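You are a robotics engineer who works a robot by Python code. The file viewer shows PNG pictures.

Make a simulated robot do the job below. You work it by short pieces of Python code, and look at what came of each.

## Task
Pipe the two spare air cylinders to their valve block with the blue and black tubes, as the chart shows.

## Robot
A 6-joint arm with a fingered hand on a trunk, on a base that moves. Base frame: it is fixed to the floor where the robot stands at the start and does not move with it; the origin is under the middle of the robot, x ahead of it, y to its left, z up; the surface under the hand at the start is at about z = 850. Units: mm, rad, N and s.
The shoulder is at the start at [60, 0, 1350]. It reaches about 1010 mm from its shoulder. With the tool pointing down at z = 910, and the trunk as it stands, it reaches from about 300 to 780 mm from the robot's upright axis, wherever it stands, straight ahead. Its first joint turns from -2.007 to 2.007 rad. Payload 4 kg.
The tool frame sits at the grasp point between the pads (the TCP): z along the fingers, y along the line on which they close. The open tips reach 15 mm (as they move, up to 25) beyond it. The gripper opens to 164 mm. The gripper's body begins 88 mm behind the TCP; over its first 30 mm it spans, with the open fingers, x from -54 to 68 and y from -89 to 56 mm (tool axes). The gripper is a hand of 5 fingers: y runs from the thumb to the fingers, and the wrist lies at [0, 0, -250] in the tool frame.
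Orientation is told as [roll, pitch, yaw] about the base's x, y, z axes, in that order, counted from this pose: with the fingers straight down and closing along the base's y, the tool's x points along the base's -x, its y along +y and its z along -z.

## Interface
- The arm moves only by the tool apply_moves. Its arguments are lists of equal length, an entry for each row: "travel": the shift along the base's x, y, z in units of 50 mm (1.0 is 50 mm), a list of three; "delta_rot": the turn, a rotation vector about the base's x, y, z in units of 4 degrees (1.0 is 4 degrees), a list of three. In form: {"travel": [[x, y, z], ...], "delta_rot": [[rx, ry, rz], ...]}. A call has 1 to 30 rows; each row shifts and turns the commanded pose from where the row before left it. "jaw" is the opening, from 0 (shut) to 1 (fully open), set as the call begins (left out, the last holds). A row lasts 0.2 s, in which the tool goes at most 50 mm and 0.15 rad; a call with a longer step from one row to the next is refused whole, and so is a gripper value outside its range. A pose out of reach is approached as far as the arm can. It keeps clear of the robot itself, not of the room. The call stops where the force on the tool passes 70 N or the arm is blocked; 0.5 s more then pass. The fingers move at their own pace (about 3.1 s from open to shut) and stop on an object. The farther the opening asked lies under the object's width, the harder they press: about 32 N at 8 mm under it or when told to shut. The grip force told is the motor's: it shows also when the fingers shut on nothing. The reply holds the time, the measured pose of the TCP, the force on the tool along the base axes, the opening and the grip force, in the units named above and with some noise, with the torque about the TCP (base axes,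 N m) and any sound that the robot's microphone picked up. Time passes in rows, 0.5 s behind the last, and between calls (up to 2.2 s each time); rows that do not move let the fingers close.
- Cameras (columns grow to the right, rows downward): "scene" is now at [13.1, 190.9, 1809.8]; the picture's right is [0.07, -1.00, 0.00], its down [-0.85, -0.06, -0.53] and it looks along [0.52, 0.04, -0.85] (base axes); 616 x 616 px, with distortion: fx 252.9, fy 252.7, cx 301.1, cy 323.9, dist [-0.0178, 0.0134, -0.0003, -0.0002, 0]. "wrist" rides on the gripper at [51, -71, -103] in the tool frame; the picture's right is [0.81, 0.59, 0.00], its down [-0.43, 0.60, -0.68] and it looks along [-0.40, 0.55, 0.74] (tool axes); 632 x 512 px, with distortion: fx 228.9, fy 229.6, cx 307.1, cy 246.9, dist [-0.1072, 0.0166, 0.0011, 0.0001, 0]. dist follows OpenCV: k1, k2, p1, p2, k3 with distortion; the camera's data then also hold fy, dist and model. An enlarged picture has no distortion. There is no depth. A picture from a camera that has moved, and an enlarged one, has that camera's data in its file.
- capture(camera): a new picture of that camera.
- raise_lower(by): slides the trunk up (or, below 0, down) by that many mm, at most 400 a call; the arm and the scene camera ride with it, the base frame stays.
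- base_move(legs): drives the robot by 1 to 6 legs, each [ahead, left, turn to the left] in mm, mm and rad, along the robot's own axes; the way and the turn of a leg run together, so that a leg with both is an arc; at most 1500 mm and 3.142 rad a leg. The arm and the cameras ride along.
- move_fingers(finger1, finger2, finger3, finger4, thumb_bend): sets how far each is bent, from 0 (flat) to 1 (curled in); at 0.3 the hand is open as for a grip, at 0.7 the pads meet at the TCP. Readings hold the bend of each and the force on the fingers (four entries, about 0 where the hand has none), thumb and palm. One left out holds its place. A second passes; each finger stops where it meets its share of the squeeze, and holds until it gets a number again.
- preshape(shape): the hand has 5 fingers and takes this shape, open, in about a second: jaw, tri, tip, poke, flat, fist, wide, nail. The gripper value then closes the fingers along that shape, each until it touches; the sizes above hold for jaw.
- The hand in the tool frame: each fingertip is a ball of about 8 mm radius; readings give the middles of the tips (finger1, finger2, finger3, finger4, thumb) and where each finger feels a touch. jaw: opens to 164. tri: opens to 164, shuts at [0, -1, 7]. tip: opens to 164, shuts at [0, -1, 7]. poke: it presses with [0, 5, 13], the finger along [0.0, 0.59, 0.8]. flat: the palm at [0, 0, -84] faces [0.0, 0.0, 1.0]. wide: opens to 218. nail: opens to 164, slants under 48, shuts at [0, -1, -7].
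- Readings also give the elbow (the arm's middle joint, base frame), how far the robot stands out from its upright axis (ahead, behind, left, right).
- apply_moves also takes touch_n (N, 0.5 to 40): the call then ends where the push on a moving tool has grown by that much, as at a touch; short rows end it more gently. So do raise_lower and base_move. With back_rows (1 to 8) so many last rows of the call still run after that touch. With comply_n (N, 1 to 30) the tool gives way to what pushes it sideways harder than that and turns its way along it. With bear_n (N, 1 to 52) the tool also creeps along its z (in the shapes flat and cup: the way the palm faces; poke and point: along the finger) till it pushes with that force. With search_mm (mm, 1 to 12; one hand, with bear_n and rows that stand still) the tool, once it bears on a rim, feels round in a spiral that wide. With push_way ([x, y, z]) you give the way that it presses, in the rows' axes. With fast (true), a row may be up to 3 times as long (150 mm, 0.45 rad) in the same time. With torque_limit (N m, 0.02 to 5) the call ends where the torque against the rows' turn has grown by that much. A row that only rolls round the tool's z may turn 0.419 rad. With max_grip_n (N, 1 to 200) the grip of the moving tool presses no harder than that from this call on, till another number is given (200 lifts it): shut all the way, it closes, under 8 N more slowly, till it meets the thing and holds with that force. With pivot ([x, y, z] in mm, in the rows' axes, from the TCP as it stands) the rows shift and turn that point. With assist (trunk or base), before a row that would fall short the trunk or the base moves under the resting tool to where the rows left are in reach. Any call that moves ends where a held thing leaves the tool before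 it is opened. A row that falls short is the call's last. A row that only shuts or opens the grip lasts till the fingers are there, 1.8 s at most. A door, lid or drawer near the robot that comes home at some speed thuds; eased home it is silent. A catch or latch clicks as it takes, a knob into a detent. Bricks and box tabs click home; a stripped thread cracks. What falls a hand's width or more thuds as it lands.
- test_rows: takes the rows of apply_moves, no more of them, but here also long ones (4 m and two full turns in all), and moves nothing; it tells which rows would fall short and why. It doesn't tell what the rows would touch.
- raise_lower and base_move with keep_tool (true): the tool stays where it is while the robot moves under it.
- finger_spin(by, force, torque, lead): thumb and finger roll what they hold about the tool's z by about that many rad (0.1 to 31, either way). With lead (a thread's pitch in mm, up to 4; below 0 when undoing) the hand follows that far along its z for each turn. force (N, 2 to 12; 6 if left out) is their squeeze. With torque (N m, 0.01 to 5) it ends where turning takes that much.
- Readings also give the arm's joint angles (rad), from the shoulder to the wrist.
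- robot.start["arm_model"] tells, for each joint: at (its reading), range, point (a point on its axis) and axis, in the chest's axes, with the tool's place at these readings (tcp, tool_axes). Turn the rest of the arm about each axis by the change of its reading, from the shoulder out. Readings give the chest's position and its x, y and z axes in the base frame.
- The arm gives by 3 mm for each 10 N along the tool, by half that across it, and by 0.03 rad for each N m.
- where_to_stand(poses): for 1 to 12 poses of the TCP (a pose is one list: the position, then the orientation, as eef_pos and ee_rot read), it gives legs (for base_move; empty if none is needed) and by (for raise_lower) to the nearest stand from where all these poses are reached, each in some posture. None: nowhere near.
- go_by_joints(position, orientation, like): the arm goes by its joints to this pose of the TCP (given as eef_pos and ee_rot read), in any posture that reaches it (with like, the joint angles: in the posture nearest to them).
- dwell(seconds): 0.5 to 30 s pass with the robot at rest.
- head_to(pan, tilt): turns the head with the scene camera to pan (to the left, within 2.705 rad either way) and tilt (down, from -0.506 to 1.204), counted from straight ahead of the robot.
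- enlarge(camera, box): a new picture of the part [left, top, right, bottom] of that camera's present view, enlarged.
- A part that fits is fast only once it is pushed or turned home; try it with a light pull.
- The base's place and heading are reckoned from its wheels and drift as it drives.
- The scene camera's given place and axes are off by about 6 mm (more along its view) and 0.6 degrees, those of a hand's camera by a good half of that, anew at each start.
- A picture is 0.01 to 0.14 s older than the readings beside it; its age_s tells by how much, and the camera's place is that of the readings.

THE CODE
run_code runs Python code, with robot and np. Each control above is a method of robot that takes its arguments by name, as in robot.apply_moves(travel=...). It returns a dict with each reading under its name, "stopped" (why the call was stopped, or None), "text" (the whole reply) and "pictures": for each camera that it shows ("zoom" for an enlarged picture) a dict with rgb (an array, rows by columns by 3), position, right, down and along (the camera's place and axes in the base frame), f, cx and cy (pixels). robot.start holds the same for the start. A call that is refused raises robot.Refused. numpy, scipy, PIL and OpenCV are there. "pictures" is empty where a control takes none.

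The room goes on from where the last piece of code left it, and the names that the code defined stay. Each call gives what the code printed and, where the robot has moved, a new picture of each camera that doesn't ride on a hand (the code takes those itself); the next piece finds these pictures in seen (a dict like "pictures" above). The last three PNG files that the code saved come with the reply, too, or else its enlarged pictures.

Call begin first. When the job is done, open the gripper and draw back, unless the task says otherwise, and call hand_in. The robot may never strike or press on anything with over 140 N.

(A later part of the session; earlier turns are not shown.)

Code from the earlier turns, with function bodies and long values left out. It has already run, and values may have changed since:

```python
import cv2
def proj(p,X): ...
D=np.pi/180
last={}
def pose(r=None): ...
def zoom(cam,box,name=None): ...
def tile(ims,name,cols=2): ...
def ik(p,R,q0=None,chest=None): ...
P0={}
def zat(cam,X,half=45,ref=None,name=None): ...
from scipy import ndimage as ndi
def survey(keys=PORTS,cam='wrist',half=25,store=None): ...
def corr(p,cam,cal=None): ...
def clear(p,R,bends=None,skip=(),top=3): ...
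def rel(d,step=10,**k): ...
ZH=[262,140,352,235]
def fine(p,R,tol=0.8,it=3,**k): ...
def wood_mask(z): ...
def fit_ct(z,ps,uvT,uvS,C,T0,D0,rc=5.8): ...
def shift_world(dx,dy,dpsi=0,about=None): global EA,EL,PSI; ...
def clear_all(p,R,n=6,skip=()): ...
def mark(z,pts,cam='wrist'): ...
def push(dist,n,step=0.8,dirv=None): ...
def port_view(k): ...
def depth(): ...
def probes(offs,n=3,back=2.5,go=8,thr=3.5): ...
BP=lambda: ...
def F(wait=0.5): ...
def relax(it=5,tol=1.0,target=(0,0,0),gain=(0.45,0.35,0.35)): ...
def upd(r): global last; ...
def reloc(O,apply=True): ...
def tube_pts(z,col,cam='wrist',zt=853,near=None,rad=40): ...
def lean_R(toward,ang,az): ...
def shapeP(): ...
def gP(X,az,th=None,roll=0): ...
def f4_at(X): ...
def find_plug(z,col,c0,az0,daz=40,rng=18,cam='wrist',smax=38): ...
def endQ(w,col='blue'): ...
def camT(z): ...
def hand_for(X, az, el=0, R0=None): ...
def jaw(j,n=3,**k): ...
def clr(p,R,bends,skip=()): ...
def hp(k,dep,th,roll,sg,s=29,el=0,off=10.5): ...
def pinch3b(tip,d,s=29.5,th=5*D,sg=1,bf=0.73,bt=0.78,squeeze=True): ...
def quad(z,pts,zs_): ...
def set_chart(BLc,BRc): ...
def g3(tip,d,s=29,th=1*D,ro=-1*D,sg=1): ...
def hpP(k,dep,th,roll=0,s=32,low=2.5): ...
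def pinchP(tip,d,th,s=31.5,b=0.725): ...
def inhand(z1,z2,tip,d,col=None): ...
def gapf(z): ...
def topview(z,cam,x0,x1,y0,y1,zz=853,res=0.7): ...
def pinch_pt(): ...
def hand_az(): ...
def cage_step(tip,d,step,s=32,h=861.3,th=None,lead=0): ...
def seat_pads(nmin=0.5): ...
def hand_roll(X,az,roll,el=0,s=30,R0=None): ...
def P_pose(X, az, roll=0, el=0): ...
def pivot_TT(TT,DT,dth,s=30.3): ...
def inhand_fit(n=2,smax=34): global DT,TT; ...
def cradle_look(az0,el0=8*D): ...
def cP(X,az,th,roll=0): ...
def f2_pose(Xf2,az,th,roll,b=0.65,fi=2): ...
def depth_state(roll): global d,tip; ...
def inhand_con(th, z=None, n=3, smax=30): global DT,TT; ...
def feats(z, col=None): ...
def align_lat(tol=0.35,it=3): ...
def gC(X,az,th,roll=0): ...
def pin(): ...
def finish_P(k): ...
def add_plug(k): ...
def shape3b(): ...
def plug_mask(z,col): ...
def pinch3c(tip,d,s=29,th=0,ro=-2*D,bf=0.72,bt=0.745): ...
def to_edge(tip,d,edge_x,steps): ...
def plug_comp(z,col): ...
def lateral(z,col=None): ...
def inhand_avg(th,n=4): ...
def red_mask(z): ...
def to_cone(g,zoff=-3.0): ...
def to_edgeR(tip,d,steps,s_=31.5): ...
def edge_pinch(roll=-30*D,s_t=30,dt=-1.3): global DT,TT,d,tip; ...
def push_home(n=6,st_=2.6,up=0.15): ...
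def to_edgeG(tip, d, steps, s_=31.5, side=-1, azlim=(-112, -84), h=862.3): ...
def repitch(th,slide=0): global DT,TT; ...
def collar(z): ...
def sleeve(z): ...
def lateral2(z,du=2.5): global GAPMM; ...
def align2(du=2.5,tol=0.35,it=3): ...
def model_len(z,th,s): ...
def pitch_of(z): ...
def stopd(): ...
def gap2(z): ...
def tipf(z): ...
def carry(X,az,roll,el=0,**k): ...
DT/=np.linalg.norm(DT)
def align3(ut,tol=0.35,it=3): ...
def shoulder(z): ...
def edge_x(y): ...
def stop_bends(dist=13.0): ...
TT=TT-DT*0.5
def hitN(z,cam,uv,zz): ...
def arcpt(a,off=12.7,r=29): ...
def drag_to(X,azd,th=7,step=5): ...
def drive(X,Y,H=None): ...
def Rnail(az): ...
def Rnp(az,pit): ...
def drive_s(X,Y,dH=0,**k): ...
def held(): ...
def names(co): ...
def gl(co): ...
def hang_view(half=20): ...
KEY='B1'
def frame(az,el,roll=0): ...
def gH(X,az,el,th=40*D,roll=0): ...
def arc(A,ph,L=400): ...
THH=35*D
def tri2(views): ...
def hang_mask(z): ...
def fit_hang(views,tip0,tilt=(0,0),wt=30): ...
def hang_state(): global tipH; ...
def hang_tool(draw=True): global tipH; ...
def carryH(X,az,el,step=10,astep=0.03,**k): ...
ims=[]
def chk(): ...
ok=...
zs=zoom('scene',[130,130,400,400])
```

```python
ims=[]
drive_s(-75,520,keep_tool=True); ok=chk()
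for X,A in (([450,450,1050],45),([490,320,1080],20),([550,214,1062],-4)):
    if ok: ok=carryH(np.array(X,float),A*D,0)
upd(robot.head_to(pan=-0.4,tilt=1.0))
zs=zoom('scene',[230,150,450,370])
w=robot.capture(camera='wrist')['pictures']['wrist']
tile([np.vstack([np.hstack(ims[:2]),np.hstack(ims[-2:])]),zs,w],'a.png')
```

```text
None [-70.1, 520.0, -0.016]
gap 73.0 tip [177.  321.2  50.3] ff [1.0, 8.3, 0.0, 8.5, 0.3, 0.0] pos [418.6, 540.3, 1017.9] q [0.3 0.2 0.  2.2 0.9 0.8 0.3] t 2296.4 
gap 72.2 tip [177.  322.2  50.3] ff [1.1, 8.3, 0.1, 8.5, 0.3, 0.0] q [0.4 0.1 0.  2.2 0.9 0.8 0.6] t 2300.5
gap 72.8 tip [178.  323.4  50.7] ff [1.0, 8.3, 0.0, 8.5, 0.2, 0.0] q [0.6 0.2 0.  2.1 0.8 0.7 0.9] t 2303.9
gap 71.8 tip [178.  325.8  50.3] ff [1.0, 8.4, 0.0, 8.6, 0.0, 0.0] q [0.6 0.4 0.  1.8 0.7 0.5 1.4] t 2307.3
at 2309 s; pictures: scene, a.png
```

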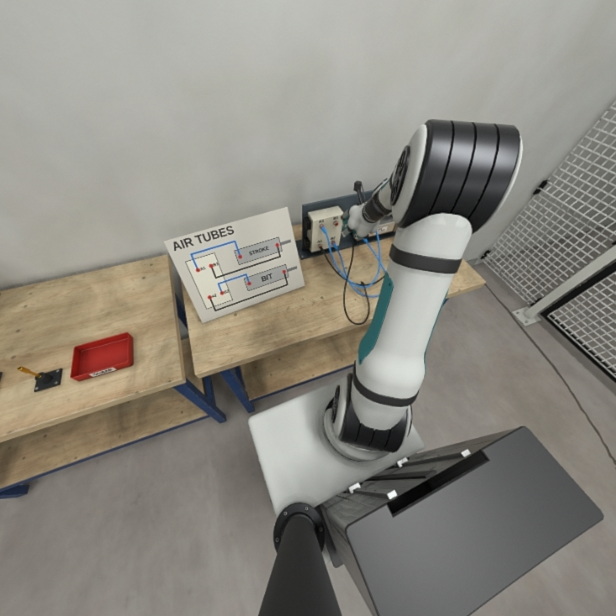

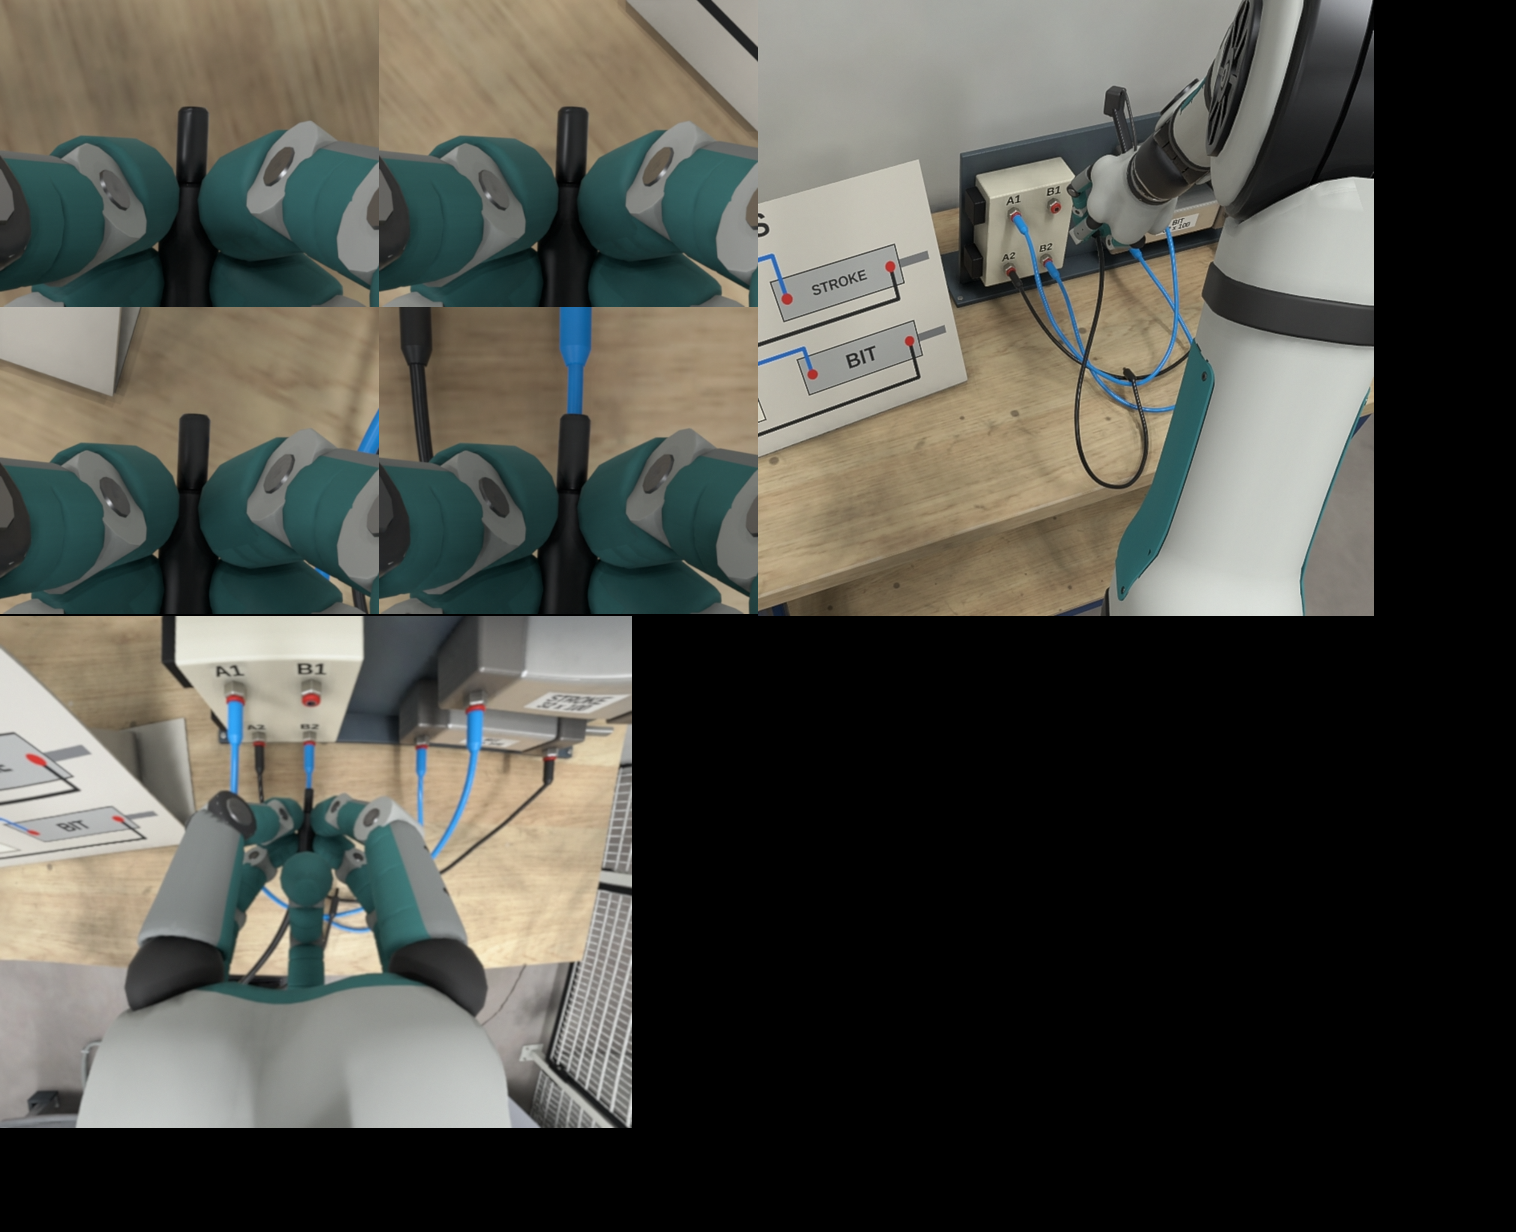

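```python
O=[]; print(survey(keys=['B1','SR'],cam='wrist',half=25,store=O)); print(survey(keys=['B1'],cam='scene',half=12,store=O))
ims=[]
ok=carryH(P0['B1']-EA*66+[0,0,14],PSI,0)
print(survey(keys=['B1'],cam='wrist',half=25,store=O))
reloc(O); print(P0['B1'],PSI/D)
for o in O: print(o['k'],o['cam'],o['uv'],proj(corr(o['p'],o['cam']),P0[o['k']]),o['dia'])
z=zoom('wrist',ZH); im=inhand_con(34.7*D,z); print(TT,DT)
tile([im,zoom('wrist',[240,70,375,180])],'a.png')
```

```text
['B1']
['B1']
gap 70.6 tip [178.  328.7  49.9] ff [1.1, 8.2, 0.0, 8.7, 0.1, 0.0] q [0.6 0.5 0.  1.7 0.7 0.4 1.4] t 2310.5
['B1']
reloc [ 1.6 -1.2 -0.   0. ] res [-0.5  0.3 -0.1  0.1  0.5 -0.3]
[ 659.3  203.6 1020. ] -4.049247923738667
B1 wrist [340.2 166.5] [335.5 170. ] 124.66683197021484
B1 scene [273.9 286.3] [272.9 287.9] 35.64247131347656
B1 wrist [330.4 169.3] [336.4 165.4] 150.70579528808594
in hand: s 33.5 side -0.6 yaw -3.3 mid [-1.7  0.5  6.5] res 0.91 px
[ 16.5 -20.3  25.5] [ 0.5 -0.6  0.6]
at 2311 s; pictures: scene, a.png
```

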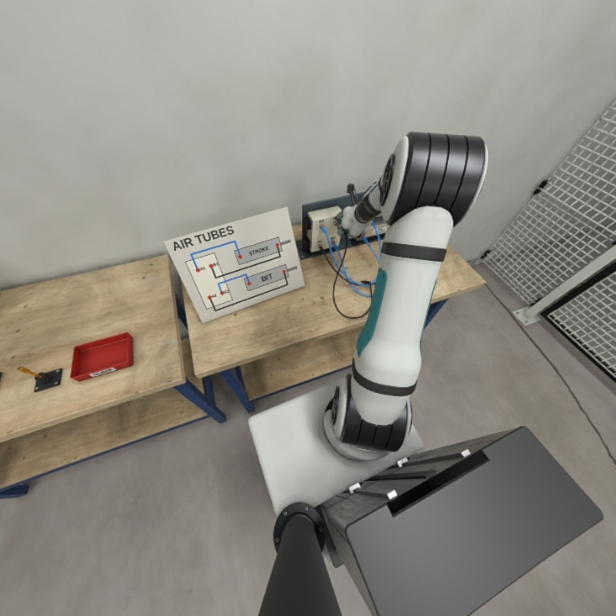

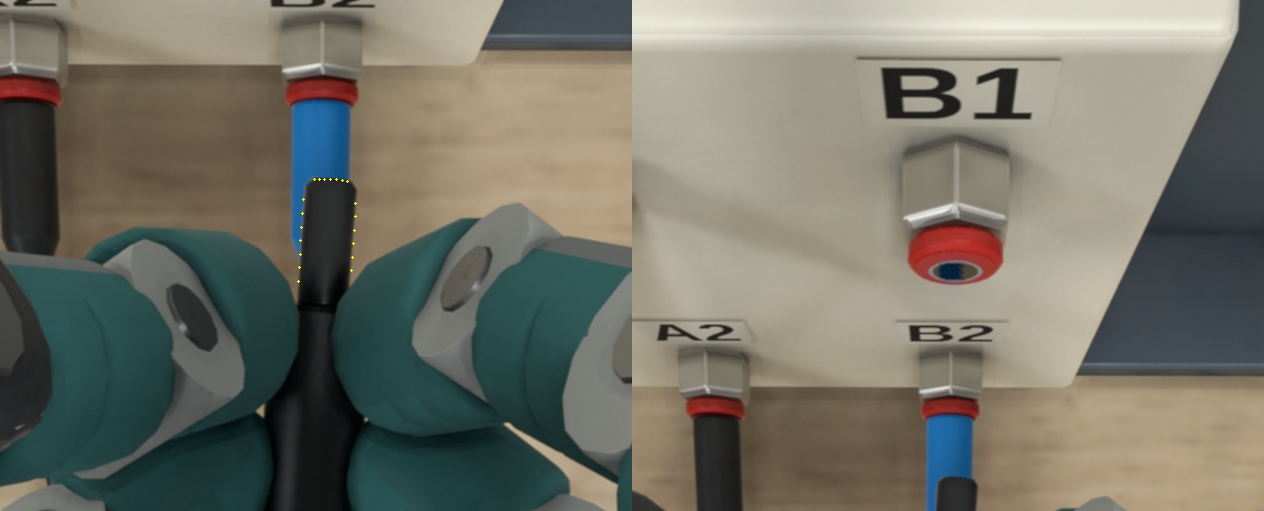

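```python
MID=None
ims=[]
ok=carry(P0['B1']-EA*12,PSI,0,step=8,astep=0.03)
fine(*P_pose(P0['B1']-EA*3.5,PSI,0),it=2)
z=zoom('wrist',ZH); tf=tipf(z); print(tf,gap2(z)); ut=tf[1]+1.0
z0=align3(ut)
r=push(9,2.5,0.7); z1=zoom('wrist',ZH); print(collar(z1),tipf(z1),gap2(z1))
tile([z0,z1],'a.png')
```

```text
gap 70.8 tip [178.  330.5  50. ] ff [1.2, 8.0, 0.0, 8.8, 0.1, 0.0] q [0.6 0.6 0.  1.7 0.7 0.5 1.4] t 2312.5
[145.  327.4  37.7] 70.8
  collar 332.30555555555554 110.5 130 right by 0.46 gap 70.8 [1.1, 8.0, 0.0, 8.8, 0.0, 0.1]
  collar 325.10526315789474 109.0 129 right by -0.39 gap 71.3 [1.1, 8.2, 0.1, 8.8, 0.1, 0.1]
  collar 324.4166666666667 110.5 129 right by -0.47 gap 70.8 [1.1, 8.1, 0.1, 8.7, 0.1, 0.0]
push: tip [ 3.8  2.3 -0.5] F [-0.1 -1.3 -0.6] ff [1.0, 8.6, 0.1, 8.8, 0.1, 0.0]  []
(np.float64(345.59375), np.float64(188.5), np.int64(126)) [  0.  315.6  85.3] 70.2
at 2318 s; pictures: scene, a.png
```

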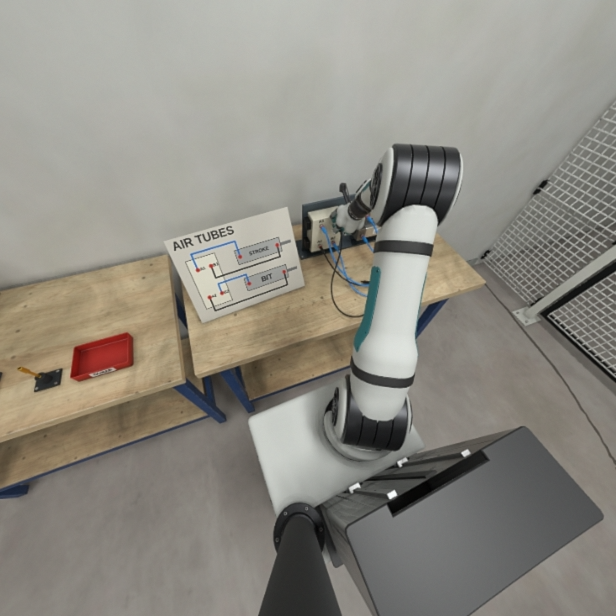

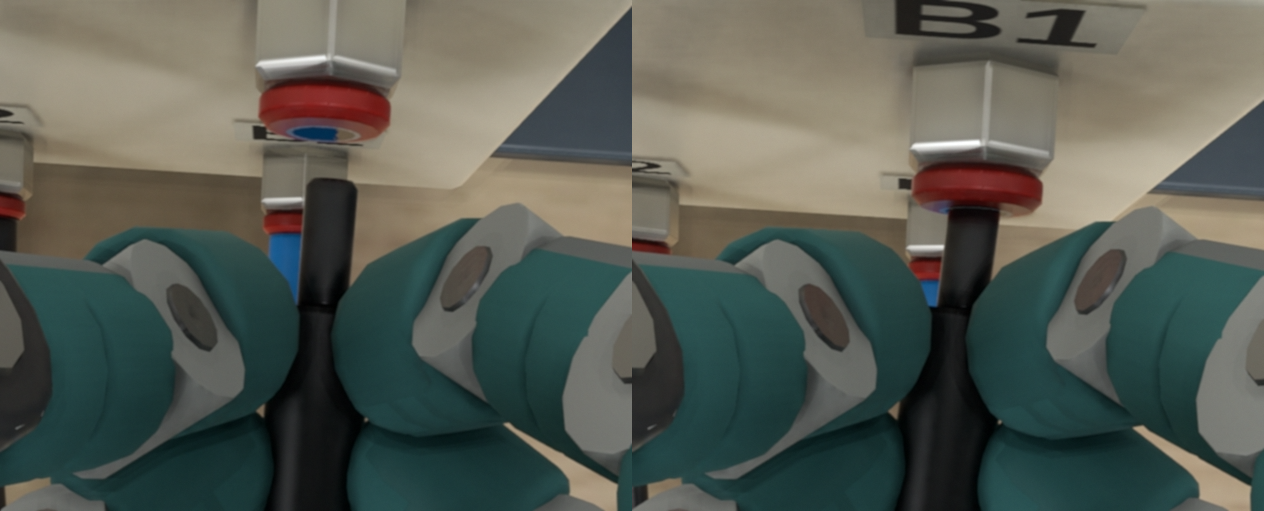

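```python
rel(-EL*1.8,1); z0=zoom('wrist',ZH); print(collar(z0),F(),gap2(z0))
r=push(3.6,3.0,0.7); z1=zoom('wrist',ZH); print(collar(z1),gap2(z1),F())
tile([z0,z1],'a.png')
```

```text
(np.float64(331.2142857142857), np.float64(188.5), np.int64(127)) [-0.3  0.2 -0.5] 70.1
push: tip [ 7.   1.7 -0.1] F [-1.2  1.  -0.1] ff [0.7, 8.7, 0.1, 9.5, 0.1, 0.1] stopped in row 6: the force on the tool  []
(np.float64(328.7307692307692), np.float64(208.0), np.int64(126)) 70.1 [-1.7  0.8 -0.4]
at 2322 s; pictures: scene, a.png
```

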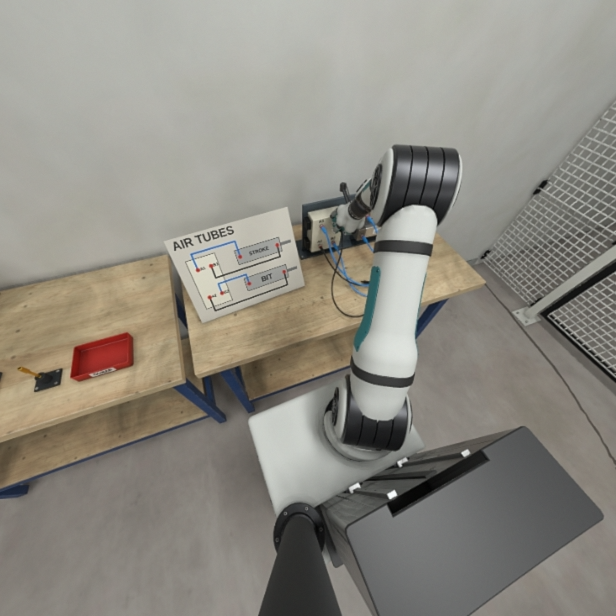

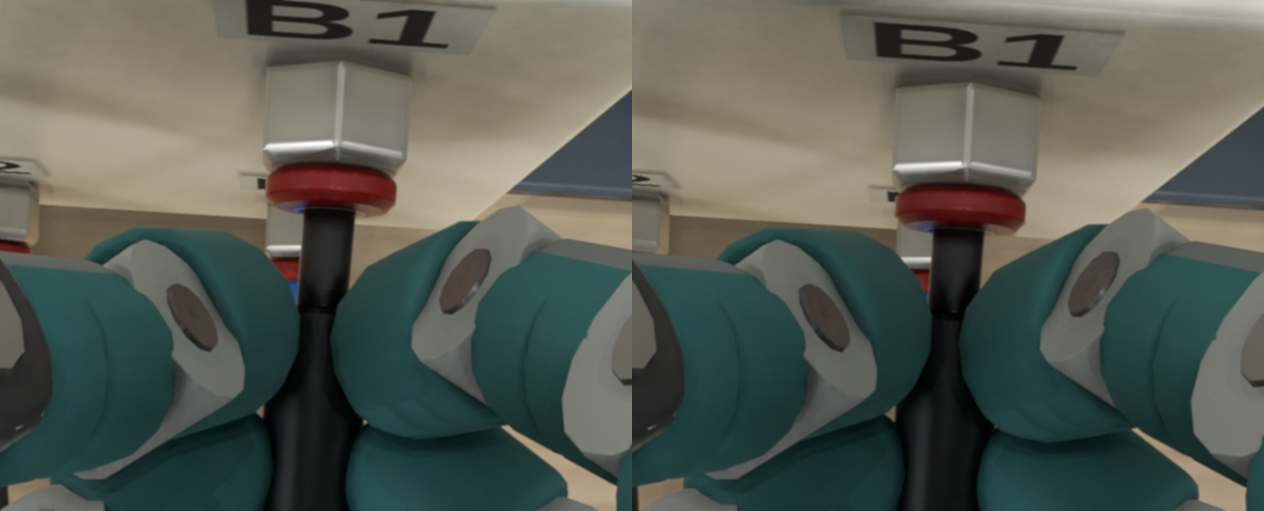

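```python
p,R=pose()
for b in (0.66,0.64,0.62,0.6,0.585): print(b,clear(p,R,[b,0.69,1,0.69,b],top=2))
r=push(1.6,3.5,0.5,dirv=EA+np.array([0,0,0.3])); z0=zoom('wrist',ZH); print(collar(z0),gap2(z0),F(),last['touch'])
tile([z0],'a.png',1)
```

```text
0.66 [(5.7, 'fitB1', 'f1.2'), (16.7, 'block', 'f1.1')]
0.64 [(2.9, 'fitB1', 'f1.2'), (13.6, 'block', 'f1.1')]
0.62 [(1.0, 'fitB1', 'f1.2'), (10.8, 'block', 'f1.1')]
0.6 [(0.7, 'fitB1', 'f1.2'), (8.4, 'block', 'f1.1')]
0.585 [(1.7, 'fitB1', 'f1.2'), (7.0, 'block', 'f1.1')]
push: tip [ 7.2  1.6 -0.1] F [-3.8  0.2 -0.3] ff [0.5, 8.8, 0.0, 9.7, 0.0, 0.0]  []
(np.float64(327.4583333333333), np.float64(209.5), np.int64(126)) 69.8 [-3.3  0.4 -0.3] [[10.0, -4.6, 9.9], [2.7, 5.3, 5.6], None, [-6.8, -2.1, 7.4], None]
at 2324 s; pictures: scene, a.png
```

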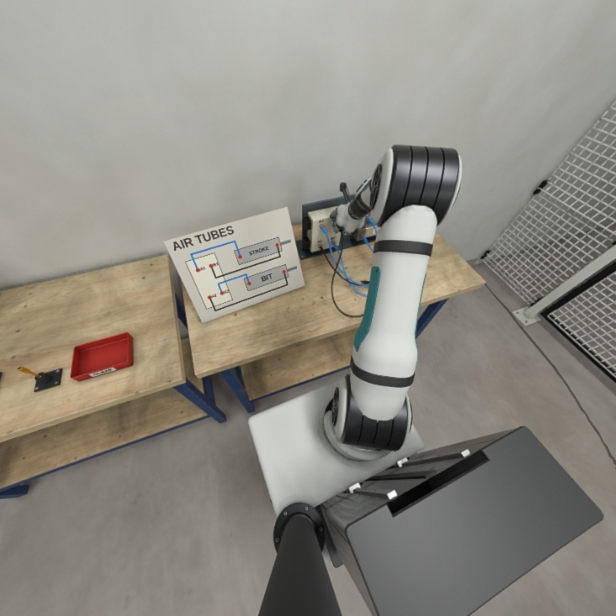

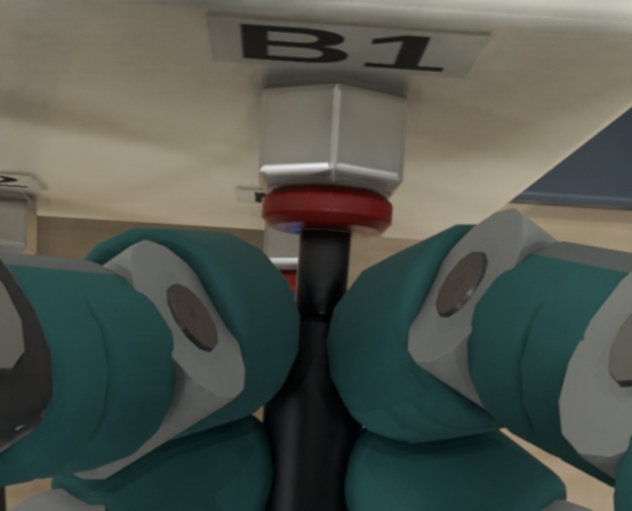

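```python
def sh_row(z):
    L=ndi.gaussian_filter(np.asarray(z['rgb']).astype(float).mean(2),(0.7,1.5)); pr=L[280:345,308:324].mean(1); return 280+int(pr.argmin())
ims=[]
def look_(tag):
    z=zoom('wrist',ZH); c_1=collar(z); print(tag,'collar',np.round(c_1,1),'shoulder',sh_row(z),'gap',gap2(z),'F',F(),last['finger forces']); ims.append(z['rgb'][60:420,170:470]); return z
look_('now')
rel(-EA*1.2+[0,0,2.0],1); look_('up2')
r=push(3.0,3.5,0.5); look_('push')
tile(ims,'a.png',3)
```

```text
now collar [327.2 209.5 125. ] shoulder 316 gap 69.8 F [-3.4  0.7 -0.5] [0.5, 8.7, 0.0, 9.7, 0.0, 0.1]
up2 collar [328.4 212.  123. ] shoulder 310 gap 69.7 F [-1.5  1.1 -0.9] [0.0, 8.8, 0.0, 9.4, 0.0, 0.0]
push: tip [8.2 1.1 2.3] F [-3.2  0.7 -0.8] ff [0.2, 8.8, 0.0, 9.6, 0.0, 0.0] stopped in row 6: the force on the tool  []
push collar [329.2 220.  123. ] shoulder 317 gap 69.7 F [-3.   0.2 -1.1] [0.0, 8.8, 0.1, 9.4, 0.0, 0.0]
at 2328 s; pictures: scene, a.png
```

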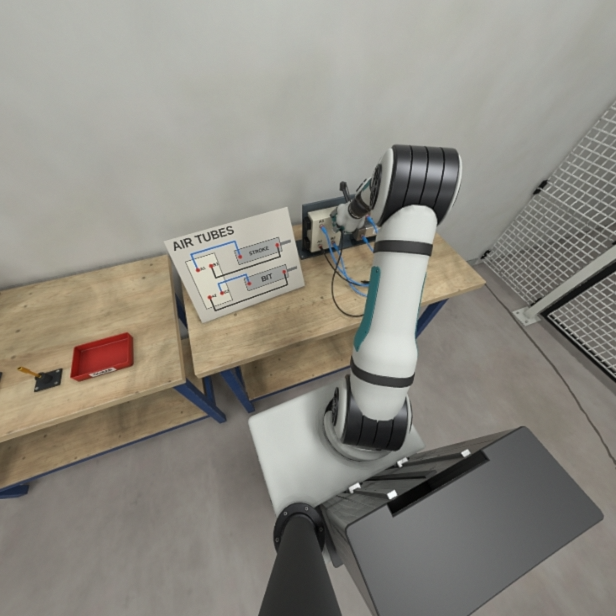

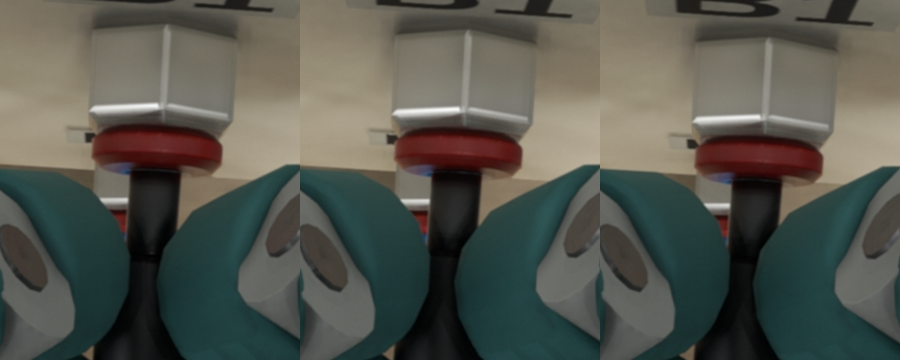

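```python
ims=[]
rel(-EA*2.2,1)
upd(robot.move_fingers(finger1=0.585,thumb_bend=0.585)); upd(robot.dwell(seconds=0.5)); z=zoom('wrist',ZH); e=lateral(z); print('lat',e,F(),last['finger forces'],gap2(z),pin()); ims.append(z)
r=push(4.0,5,0.6); z=zoom('wrist',ZH); e=lateral(z); print('lat',e,F(),last['finger forces'],gap2(z),pin()); ims.append(z)
tile(ims,'a.png')
```

```text
collar u 326.3 v 213.0 w 124 | tip u 324.9 v 233 slope 3.8 sleeve w 99.0  shoulder to face 8.7 mm
lat 0.007394609013276336 [-0.5  1.  -1. ] [0.1, 7.8, 0.0, 8.5, 0.0, 0.0] 71.1 [-28.3   0.4   2.4]
push: tip [8.3 0.5 2.1] F [-3.8  0.  -0.3] ff [0.0, 9.3, 0.1, 9.4, 0.1, 0.0] stopped in row 7: the force on the tool  []
collar u 331.7 v 224.0 w 123 | tip u 329.2 v 244 slope 5.0 sleeve w 99.0  shoulder to face 8.7 mm
lat 0.08523606304268497 [-3.   0.6 -0.6] [0.1, 9.2, 0.0, 9.6, 0.1, 0.0] 69.7 [-26.6   1.2   0.8]
at 2333 s; pictures: scene, a.png
```

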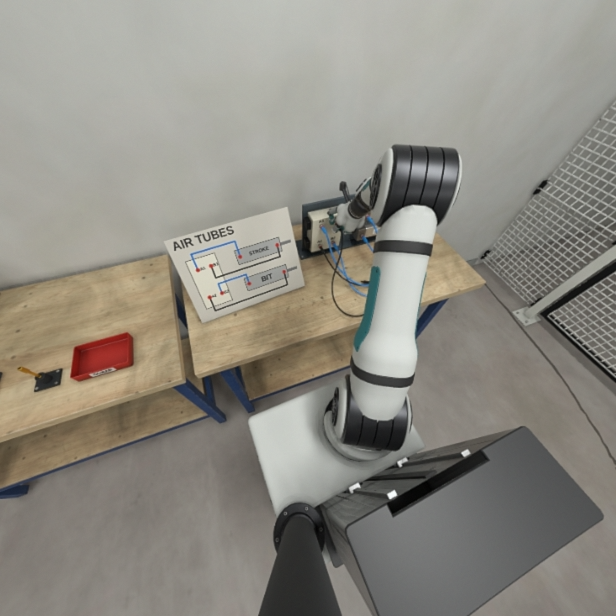

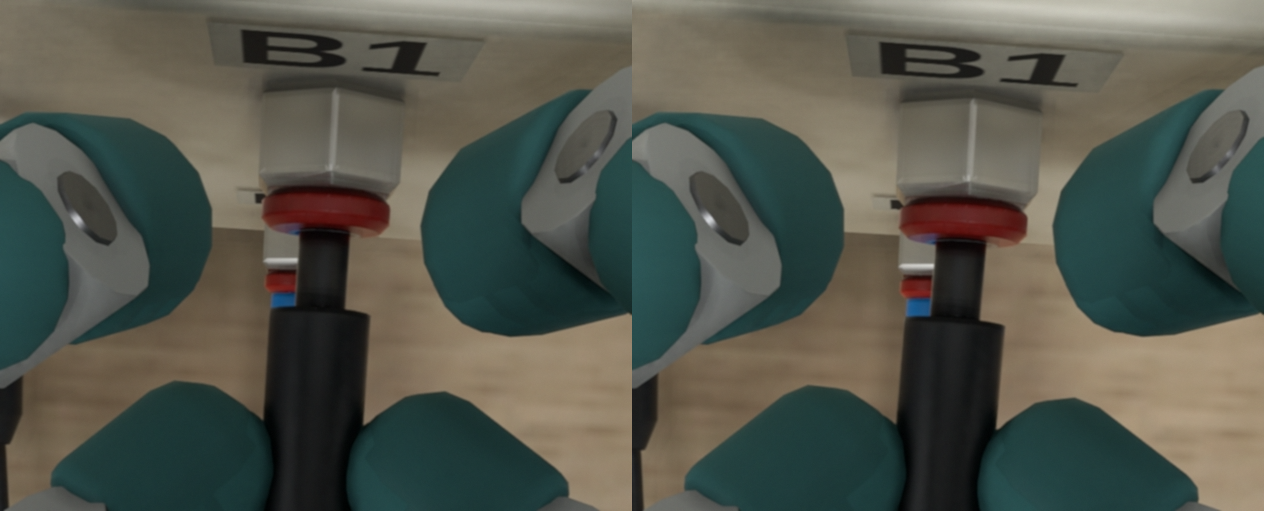

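```python
ims=[]
def lk(tag):
    z=zoom('wrist',ZH); print(tag,end=' '); e=lateral(z); f=F(); print('     F',f,last['finger forces'],gap2(z),'tcp',BP()@(pose()[0]+pose()[1]@np.array([-1,0.8,6.2])-P0[KEY])); ims.append(z['rgb'][60:511,170:470]); return f
Zv=np.array([0,0,1.])
for tag,mv in (('right',-EL*1.5),('down',-Zv*1.5),('down',-Zv*1.5),('left',EL*1.5)):
    rel(mv+EA*0.3,0.5); f=lk(tag)
    if GAPMM<7: break
tile(ims,'a.png',4)
```

```text
right collar u 322.7 v 224.0 w 123 | tip u 321.6 v 244 slope 3.2 sleeve w 99.0  shoulder to face 8.4 mm
     F [-3.5  1.2 -0.5] [0.0, 8.8, 0.0, 9.9, 0.0, 0.0] 69.0 tcp [-26.4  -0.    3.3]
down collar u 323.2 v 224.0 w 124 | tip u 322.0 v 244 slope 3.3 sleeve w 100.0  shoulder to face 8.6 mm
     F [-3.9  0.7 -0.9] [0.0, 8.8, 0.0, 9.8, 0.2, 0.0] 69.2 tcp [-26.5   0.8   2.4]
down collar u 318.2 v 221.0 w 126 | tip u 318.3 v 241 slope 2.4 sleeve w 100.0  shoulder to face 8.9 mm
     F [-3.7  0.4 -0.3] [0.0, 8.7, 0.0, 9.8, 0.0, 0.0] 69.7 tcp [-25.8  -0.6   0.1]
left collar u 328.7 v 226.0 w 126 | tip u 326.9 v 246 slope 4.4 sleeve w 100.0  shoulder to face 8.8 mm
     F [-4.8  0.2 -0.1] [0.0, 9.7, 0.0, 9.6, 0.0, 0.0] 69.2 tcp [-24.7   1.9   0.6]
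at 2339 s; pictures: scene, a.png
```

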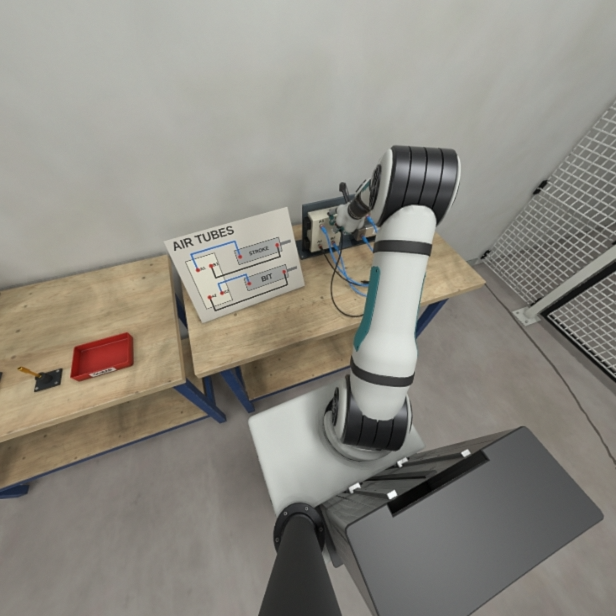

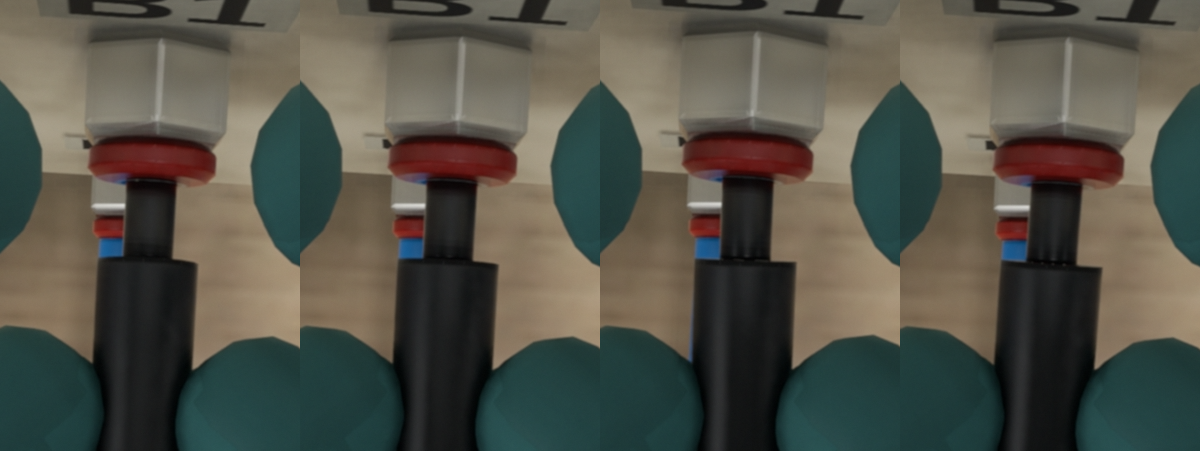

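```python
ims=[]
zs=zat('scene',P0['B1']-EA*12,half=13)
for tag,mv in (('up',Zv*2.5-EL*1.2-EA*0.5),('up',Zv*2.0),('up',Zv*1.5)):
    rel(mv,0.5); f=lk(tag)
    if GAPMM<7 or abs(f[2])>2.5: break
zs2=zat('scene',P0['B1']-EA*12,half=13)
tile([np.hstack(ims),np.hstack([zs['rgb'],zs2['rgb']])],'a.png',1)
```

```text
up collar u 322.8 v 230.5 w 124 | tip u 321.8 v 250 slope 3.2 sleeve w 99.0  shoulder to face 7.5 mm
     F [-2.3  0.6 -0.6] [0.0, 8.6, 0.0, 9.3, 0.1, 0.0] 70.1 tcp [-24.6   1.2   1.9]
up collar u 319.5 v 232.0 w 123 | tip u 319.3 v 252 slope 2.6 sleeve w 99.0  shoulder to face 7.0 mm
     F [-1.3  0.8 -1.9] [0.1, 8.2, 0.0, 9.0, 0.0, 0.0] 68.6 tcp [-23.6  -1.5   4.2]
at 2343 s; pictures: scene, a.png
```

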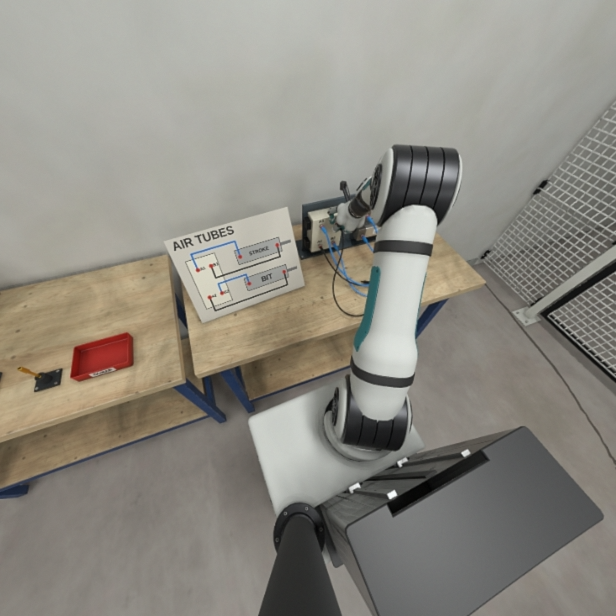

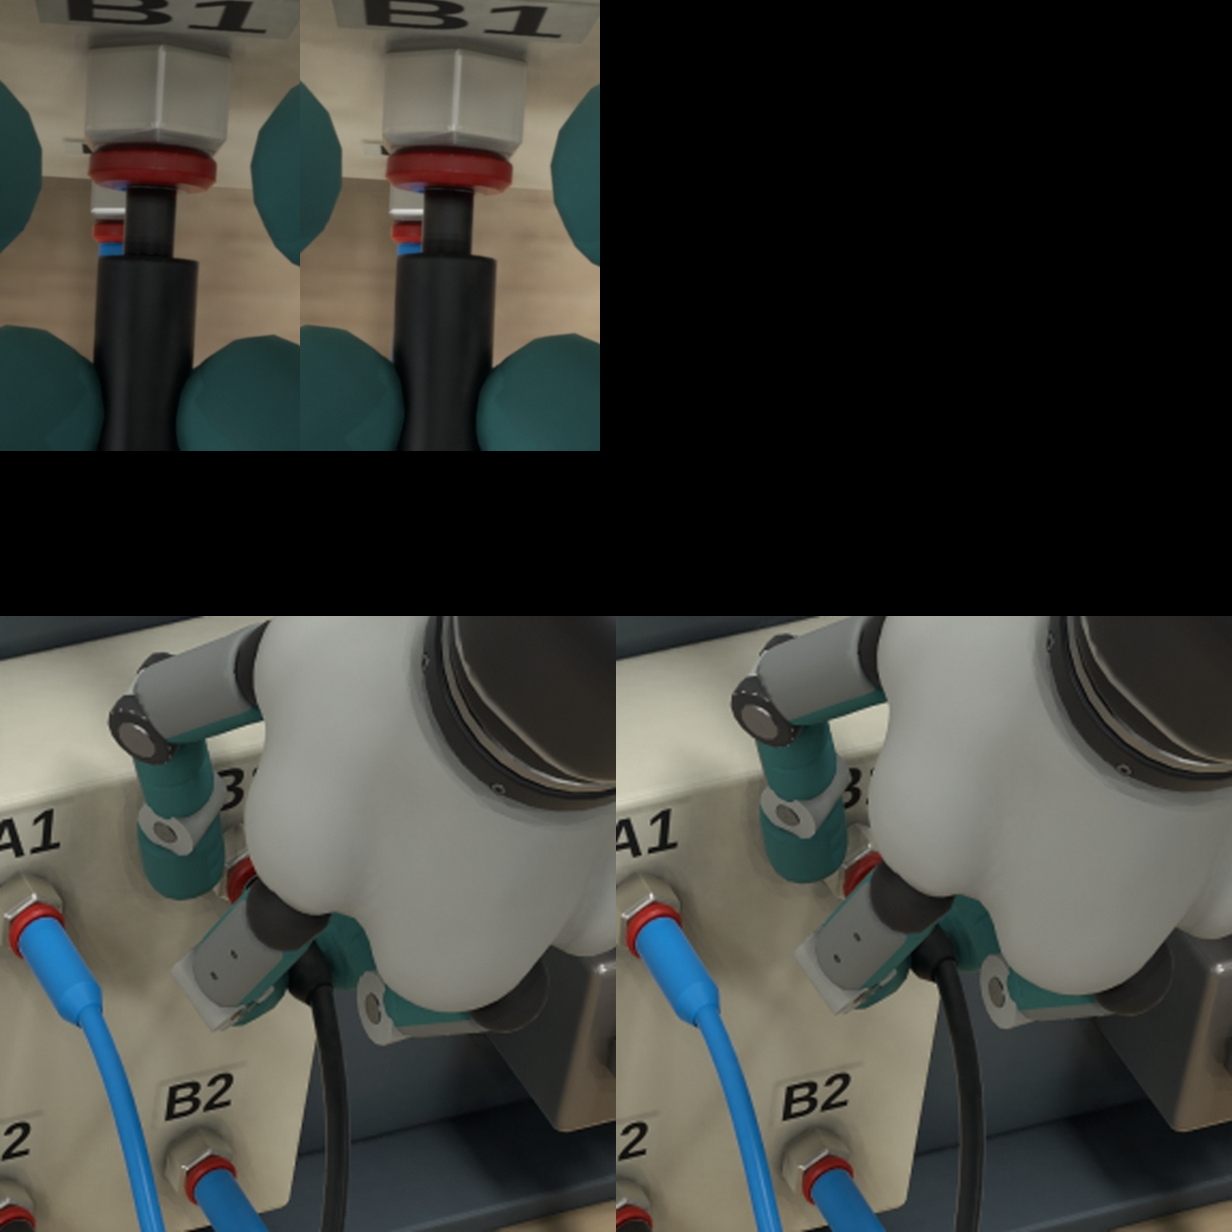

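```python
ims=[]
rel(-Zv*1.8+EL*0.5,0.6); lk('mid')
r=push(2.5,4.5,0.5); lk('push')
if GAPMM>6.0:
    r=push(2.0,4.0,0.5); lk('push')
tile(ims,'a.png',4)
```

```text
mid collar u 322.3 v 230.0 w 123 | tip u 321.4 v 250 slope 3.0 sleeve w 99.0  shoulder to face 7.1 mm
     F [-1.4  0.7 -0.8] [0.0, 8.3, 0.0, 8.9, 0.0, 0.0] 69.6 tcp [-25.6  -0.    2.3]
push: tip [9.9 0.1 1.8] F [-3.6  0.1 -0.8] ff [0.1, 9.2, 0.1, 9.6, 0.0, 0.0]  []
push collar u 325.9 v 242.0 w 123 | tip u 324.3 v 262 slope 4.1 sleeve w 99.0  shoulder to face 6.6 mm
     F [-4.1  0.4 -0.4] [0.0, 9.1, 0.0, 9.6, 0.1, 0.1] 69.0 tcp [-23.5   0.1   2.2]
push: tip [11.   0.7  0.6] F [-6.3  0.6 -0.3] ff [0.0, 9.8, 0.0, 10.3, 0.0, 0.0]  []
push collar u 325.1 v 254.5 w 124 | tip u 323.6 v 274 slope 4.2 sleeve w 99.0  shoulder to face 5.8 mm
     F [-5.6  0.7 -0.3] [0.0, 9.8, 0.0, 10.2, 0.0, 0.0] 68.0 tcp [-22.5   0.4   1.1]
at 2348 s; pictures: scene, a.png
```

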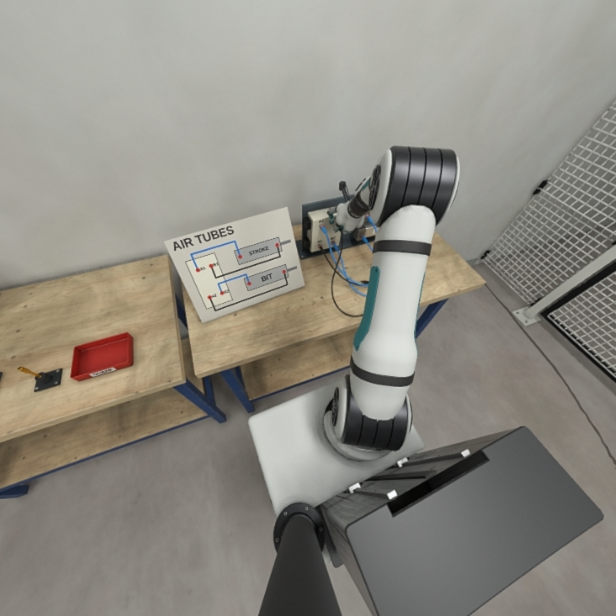

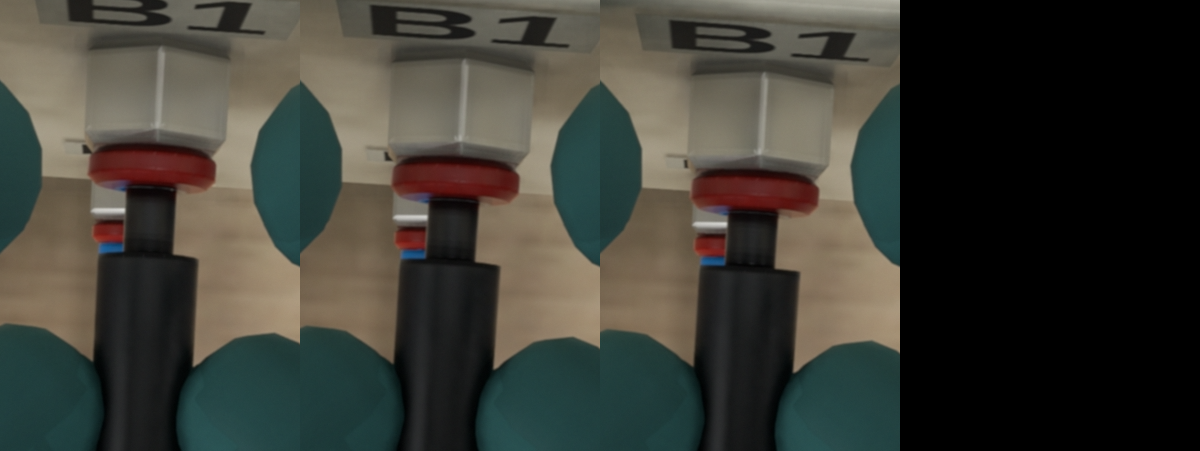

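```python
zz_=to_cone(GAPMM,zoff=-2.3); print(collar(zz_[1])); lateral(zz_[1])
tile(zz_,'a.png')
```

```text
F [-5.8  0.7 -0.5] depth 11.0
F [-2.7 -0.1 -0.8] depth 10.7
F [-0.2  0.8 -0.6] depth 9.4
pinch [-24.9   0.5   0.9]
pads [-35.9  -0.9  -2.8] [-0.1  0.1  0.5] [0.564, 0.586, 0.0, 1.721, 1.162, 0.363, 0.988]
(np.float64(310.92857142857144), np.float64(168.5), np.int64(123))
collar u 310.9 v 168.5 w 123 | tip u 308.6 v 188 slope 2.2 sleeve w 99.0  shoulder to face 4.1 mm
at 2354 s; pictures: scene, a.png
```

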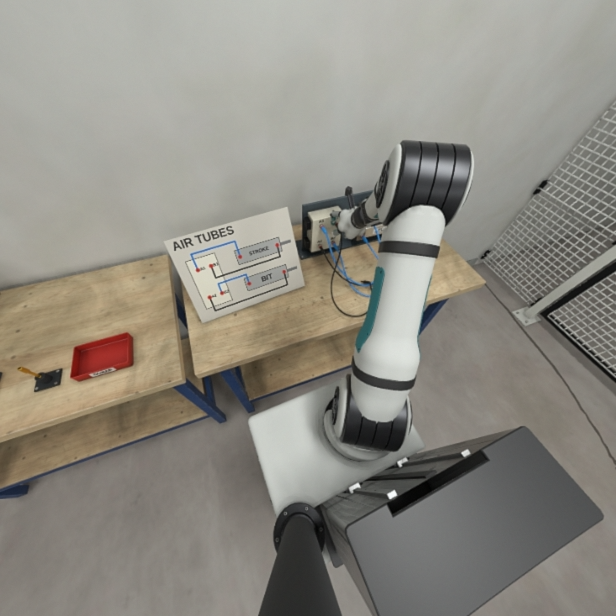

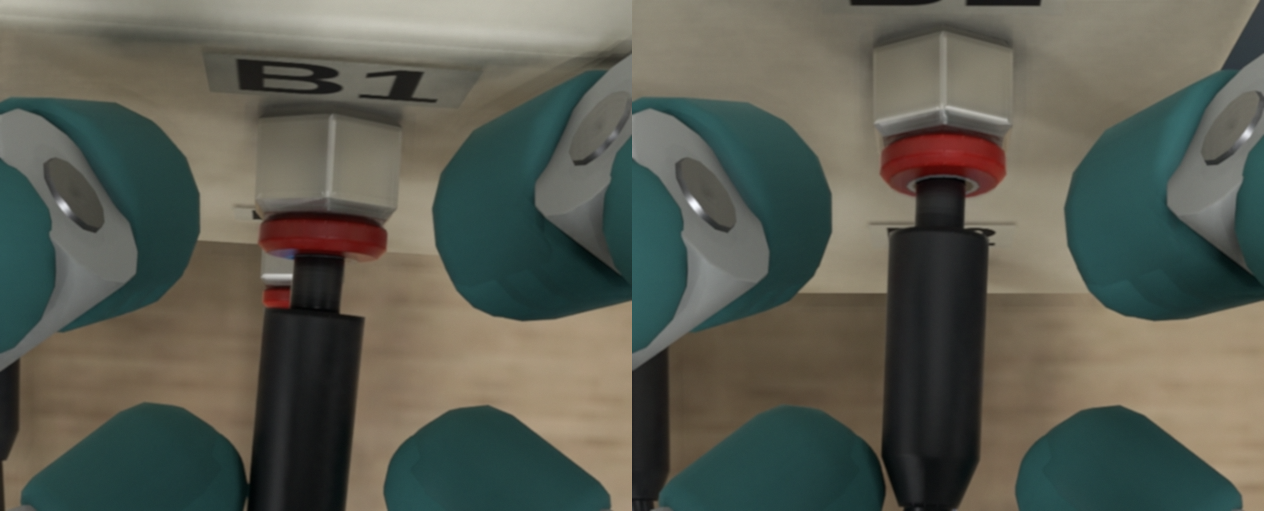

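```python
rel(EL*1.1-EA*0.7-Zv*0.6,0.5); z0=zoom('wrist',ZH); print(collar(z0))
upd(robot.move_fingers(finger2=0.772,finger4=0.772)); z1=zoom('wrist',ZH); print(pin(),F(),last['finger forces'],gapf(z1),collar(z1))
tile([z0,z1],'a.png')
```

```text
(np.float64(316.67857142857144), np.float64(157.5), np.int64(124))
[-35.7   0.3   1.1] [-2.3 -0.   0.2] [0.0, 7.3, 0.0, 7.6, 0.0, 0.1] 41.5 (np.float64(317.4761904761905), np.float64(148.14285714285714), np.int64(124))
at 2356 s; pictures: scene, a.png
```

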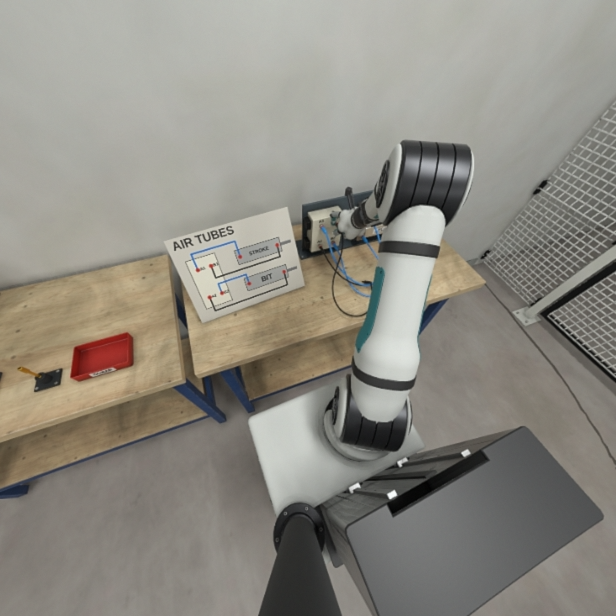

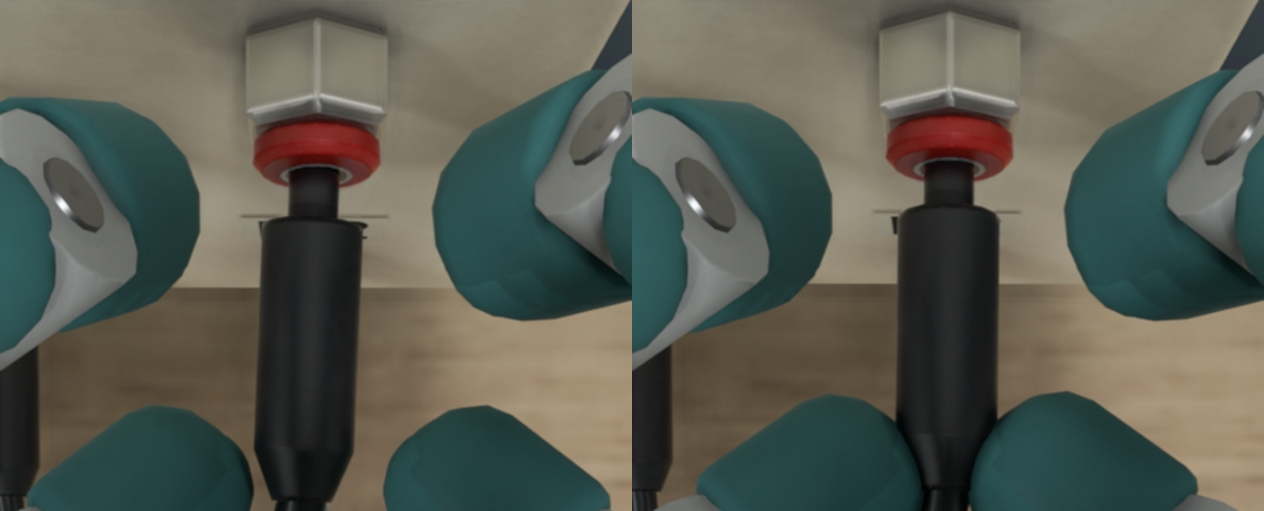

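```python
snap,ims=push_home(n=7,up=0.2); print(snap)
tile(ims,'a.png',3)
```

```text
push: tip [-1.   0.6  4.8] F [-6.  -0.2  0.2] ff [0.0, 9.6, 0.0, 9.1, 0.0, 0.0]  []
  F [-6.5 -0.3  0.1] [0.1, 9.7, 0.0, 9.1, 0.1, 0.0] pinch [-34.8   2.6   0.9] pads [-36.1   1.9   1.4] gap 43.2
push: tip [-0.  -0.4  4.9] F [-8.2 -0.4  0.6] ff [0.0, 10.6, 0.0, 9.9, 0.1, 0.0]  []
  F [-8.9 -0.7  0. ] [0.0, 11.0, 0.0, 10.1, 0.0, 0.0] pinch [-34.1   1.6  -0.4] pads [-35.9   1.5   1.4] gap 45.1
push: tip [2.1 0.4 5.6] F [-11.4  -0.    0.6] ff [0.0, 11.3, 0.0, 10.5, 0.1, 0.0]  []
  F [-11.2  -0.3  -0.3] [0.2, 11.3, 0.0, 10.6, 0.0, 0.0] pinch [-32.7   2.    0.9] pads [-35.    1.9   0.8] gap 46.8
push: tip [3.9 0.2 4.6] F [-14.2  -0.1  -0.7] ff [0.0, 12.5, 0.1, 11.2, 0.0, 0.0]  []
  F [-13.9  -0.8  -0.2] [0.0, 12.6, 0.1, 11.3, 0.0, 0.1] pinch [-31.4   2.1  -1.5] pads [-34.    1.6  -1. ] gap 50.3
push: tip [ 5.2 -0.1  6.5] F [-15.5  -1.6   1.2] ff [0.1, 12.8, 0.0, 11.9, 0.0, 0.0]  []
  F [-16.4  -1.   -0.4] [0.1, 12.8, 0.0, 11.9, 0.0, 0.1] pinch [-31.6   1.7  -0.6] pads [-32.7   1.3  -0.4] gap 53.9
   >> ['heard: snap']
push: tip [ 8.5 -1.1  6.5] F [-14.3  -0.7   0.6] ff [0.1, 11.7, 0.0, 11.2, 0.1, 0.1]  ['heard: snap']
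  F [-13.9  -0.6  -0.3] [0.0, 11.6, 0.0, 11.1, 0.0, 0.0] pinch [-27.9   0.6  -0.5] pads [-29.3   0.9   0.6] gap 52.6
True
at 2367 s; pictures: scene, a.png
```

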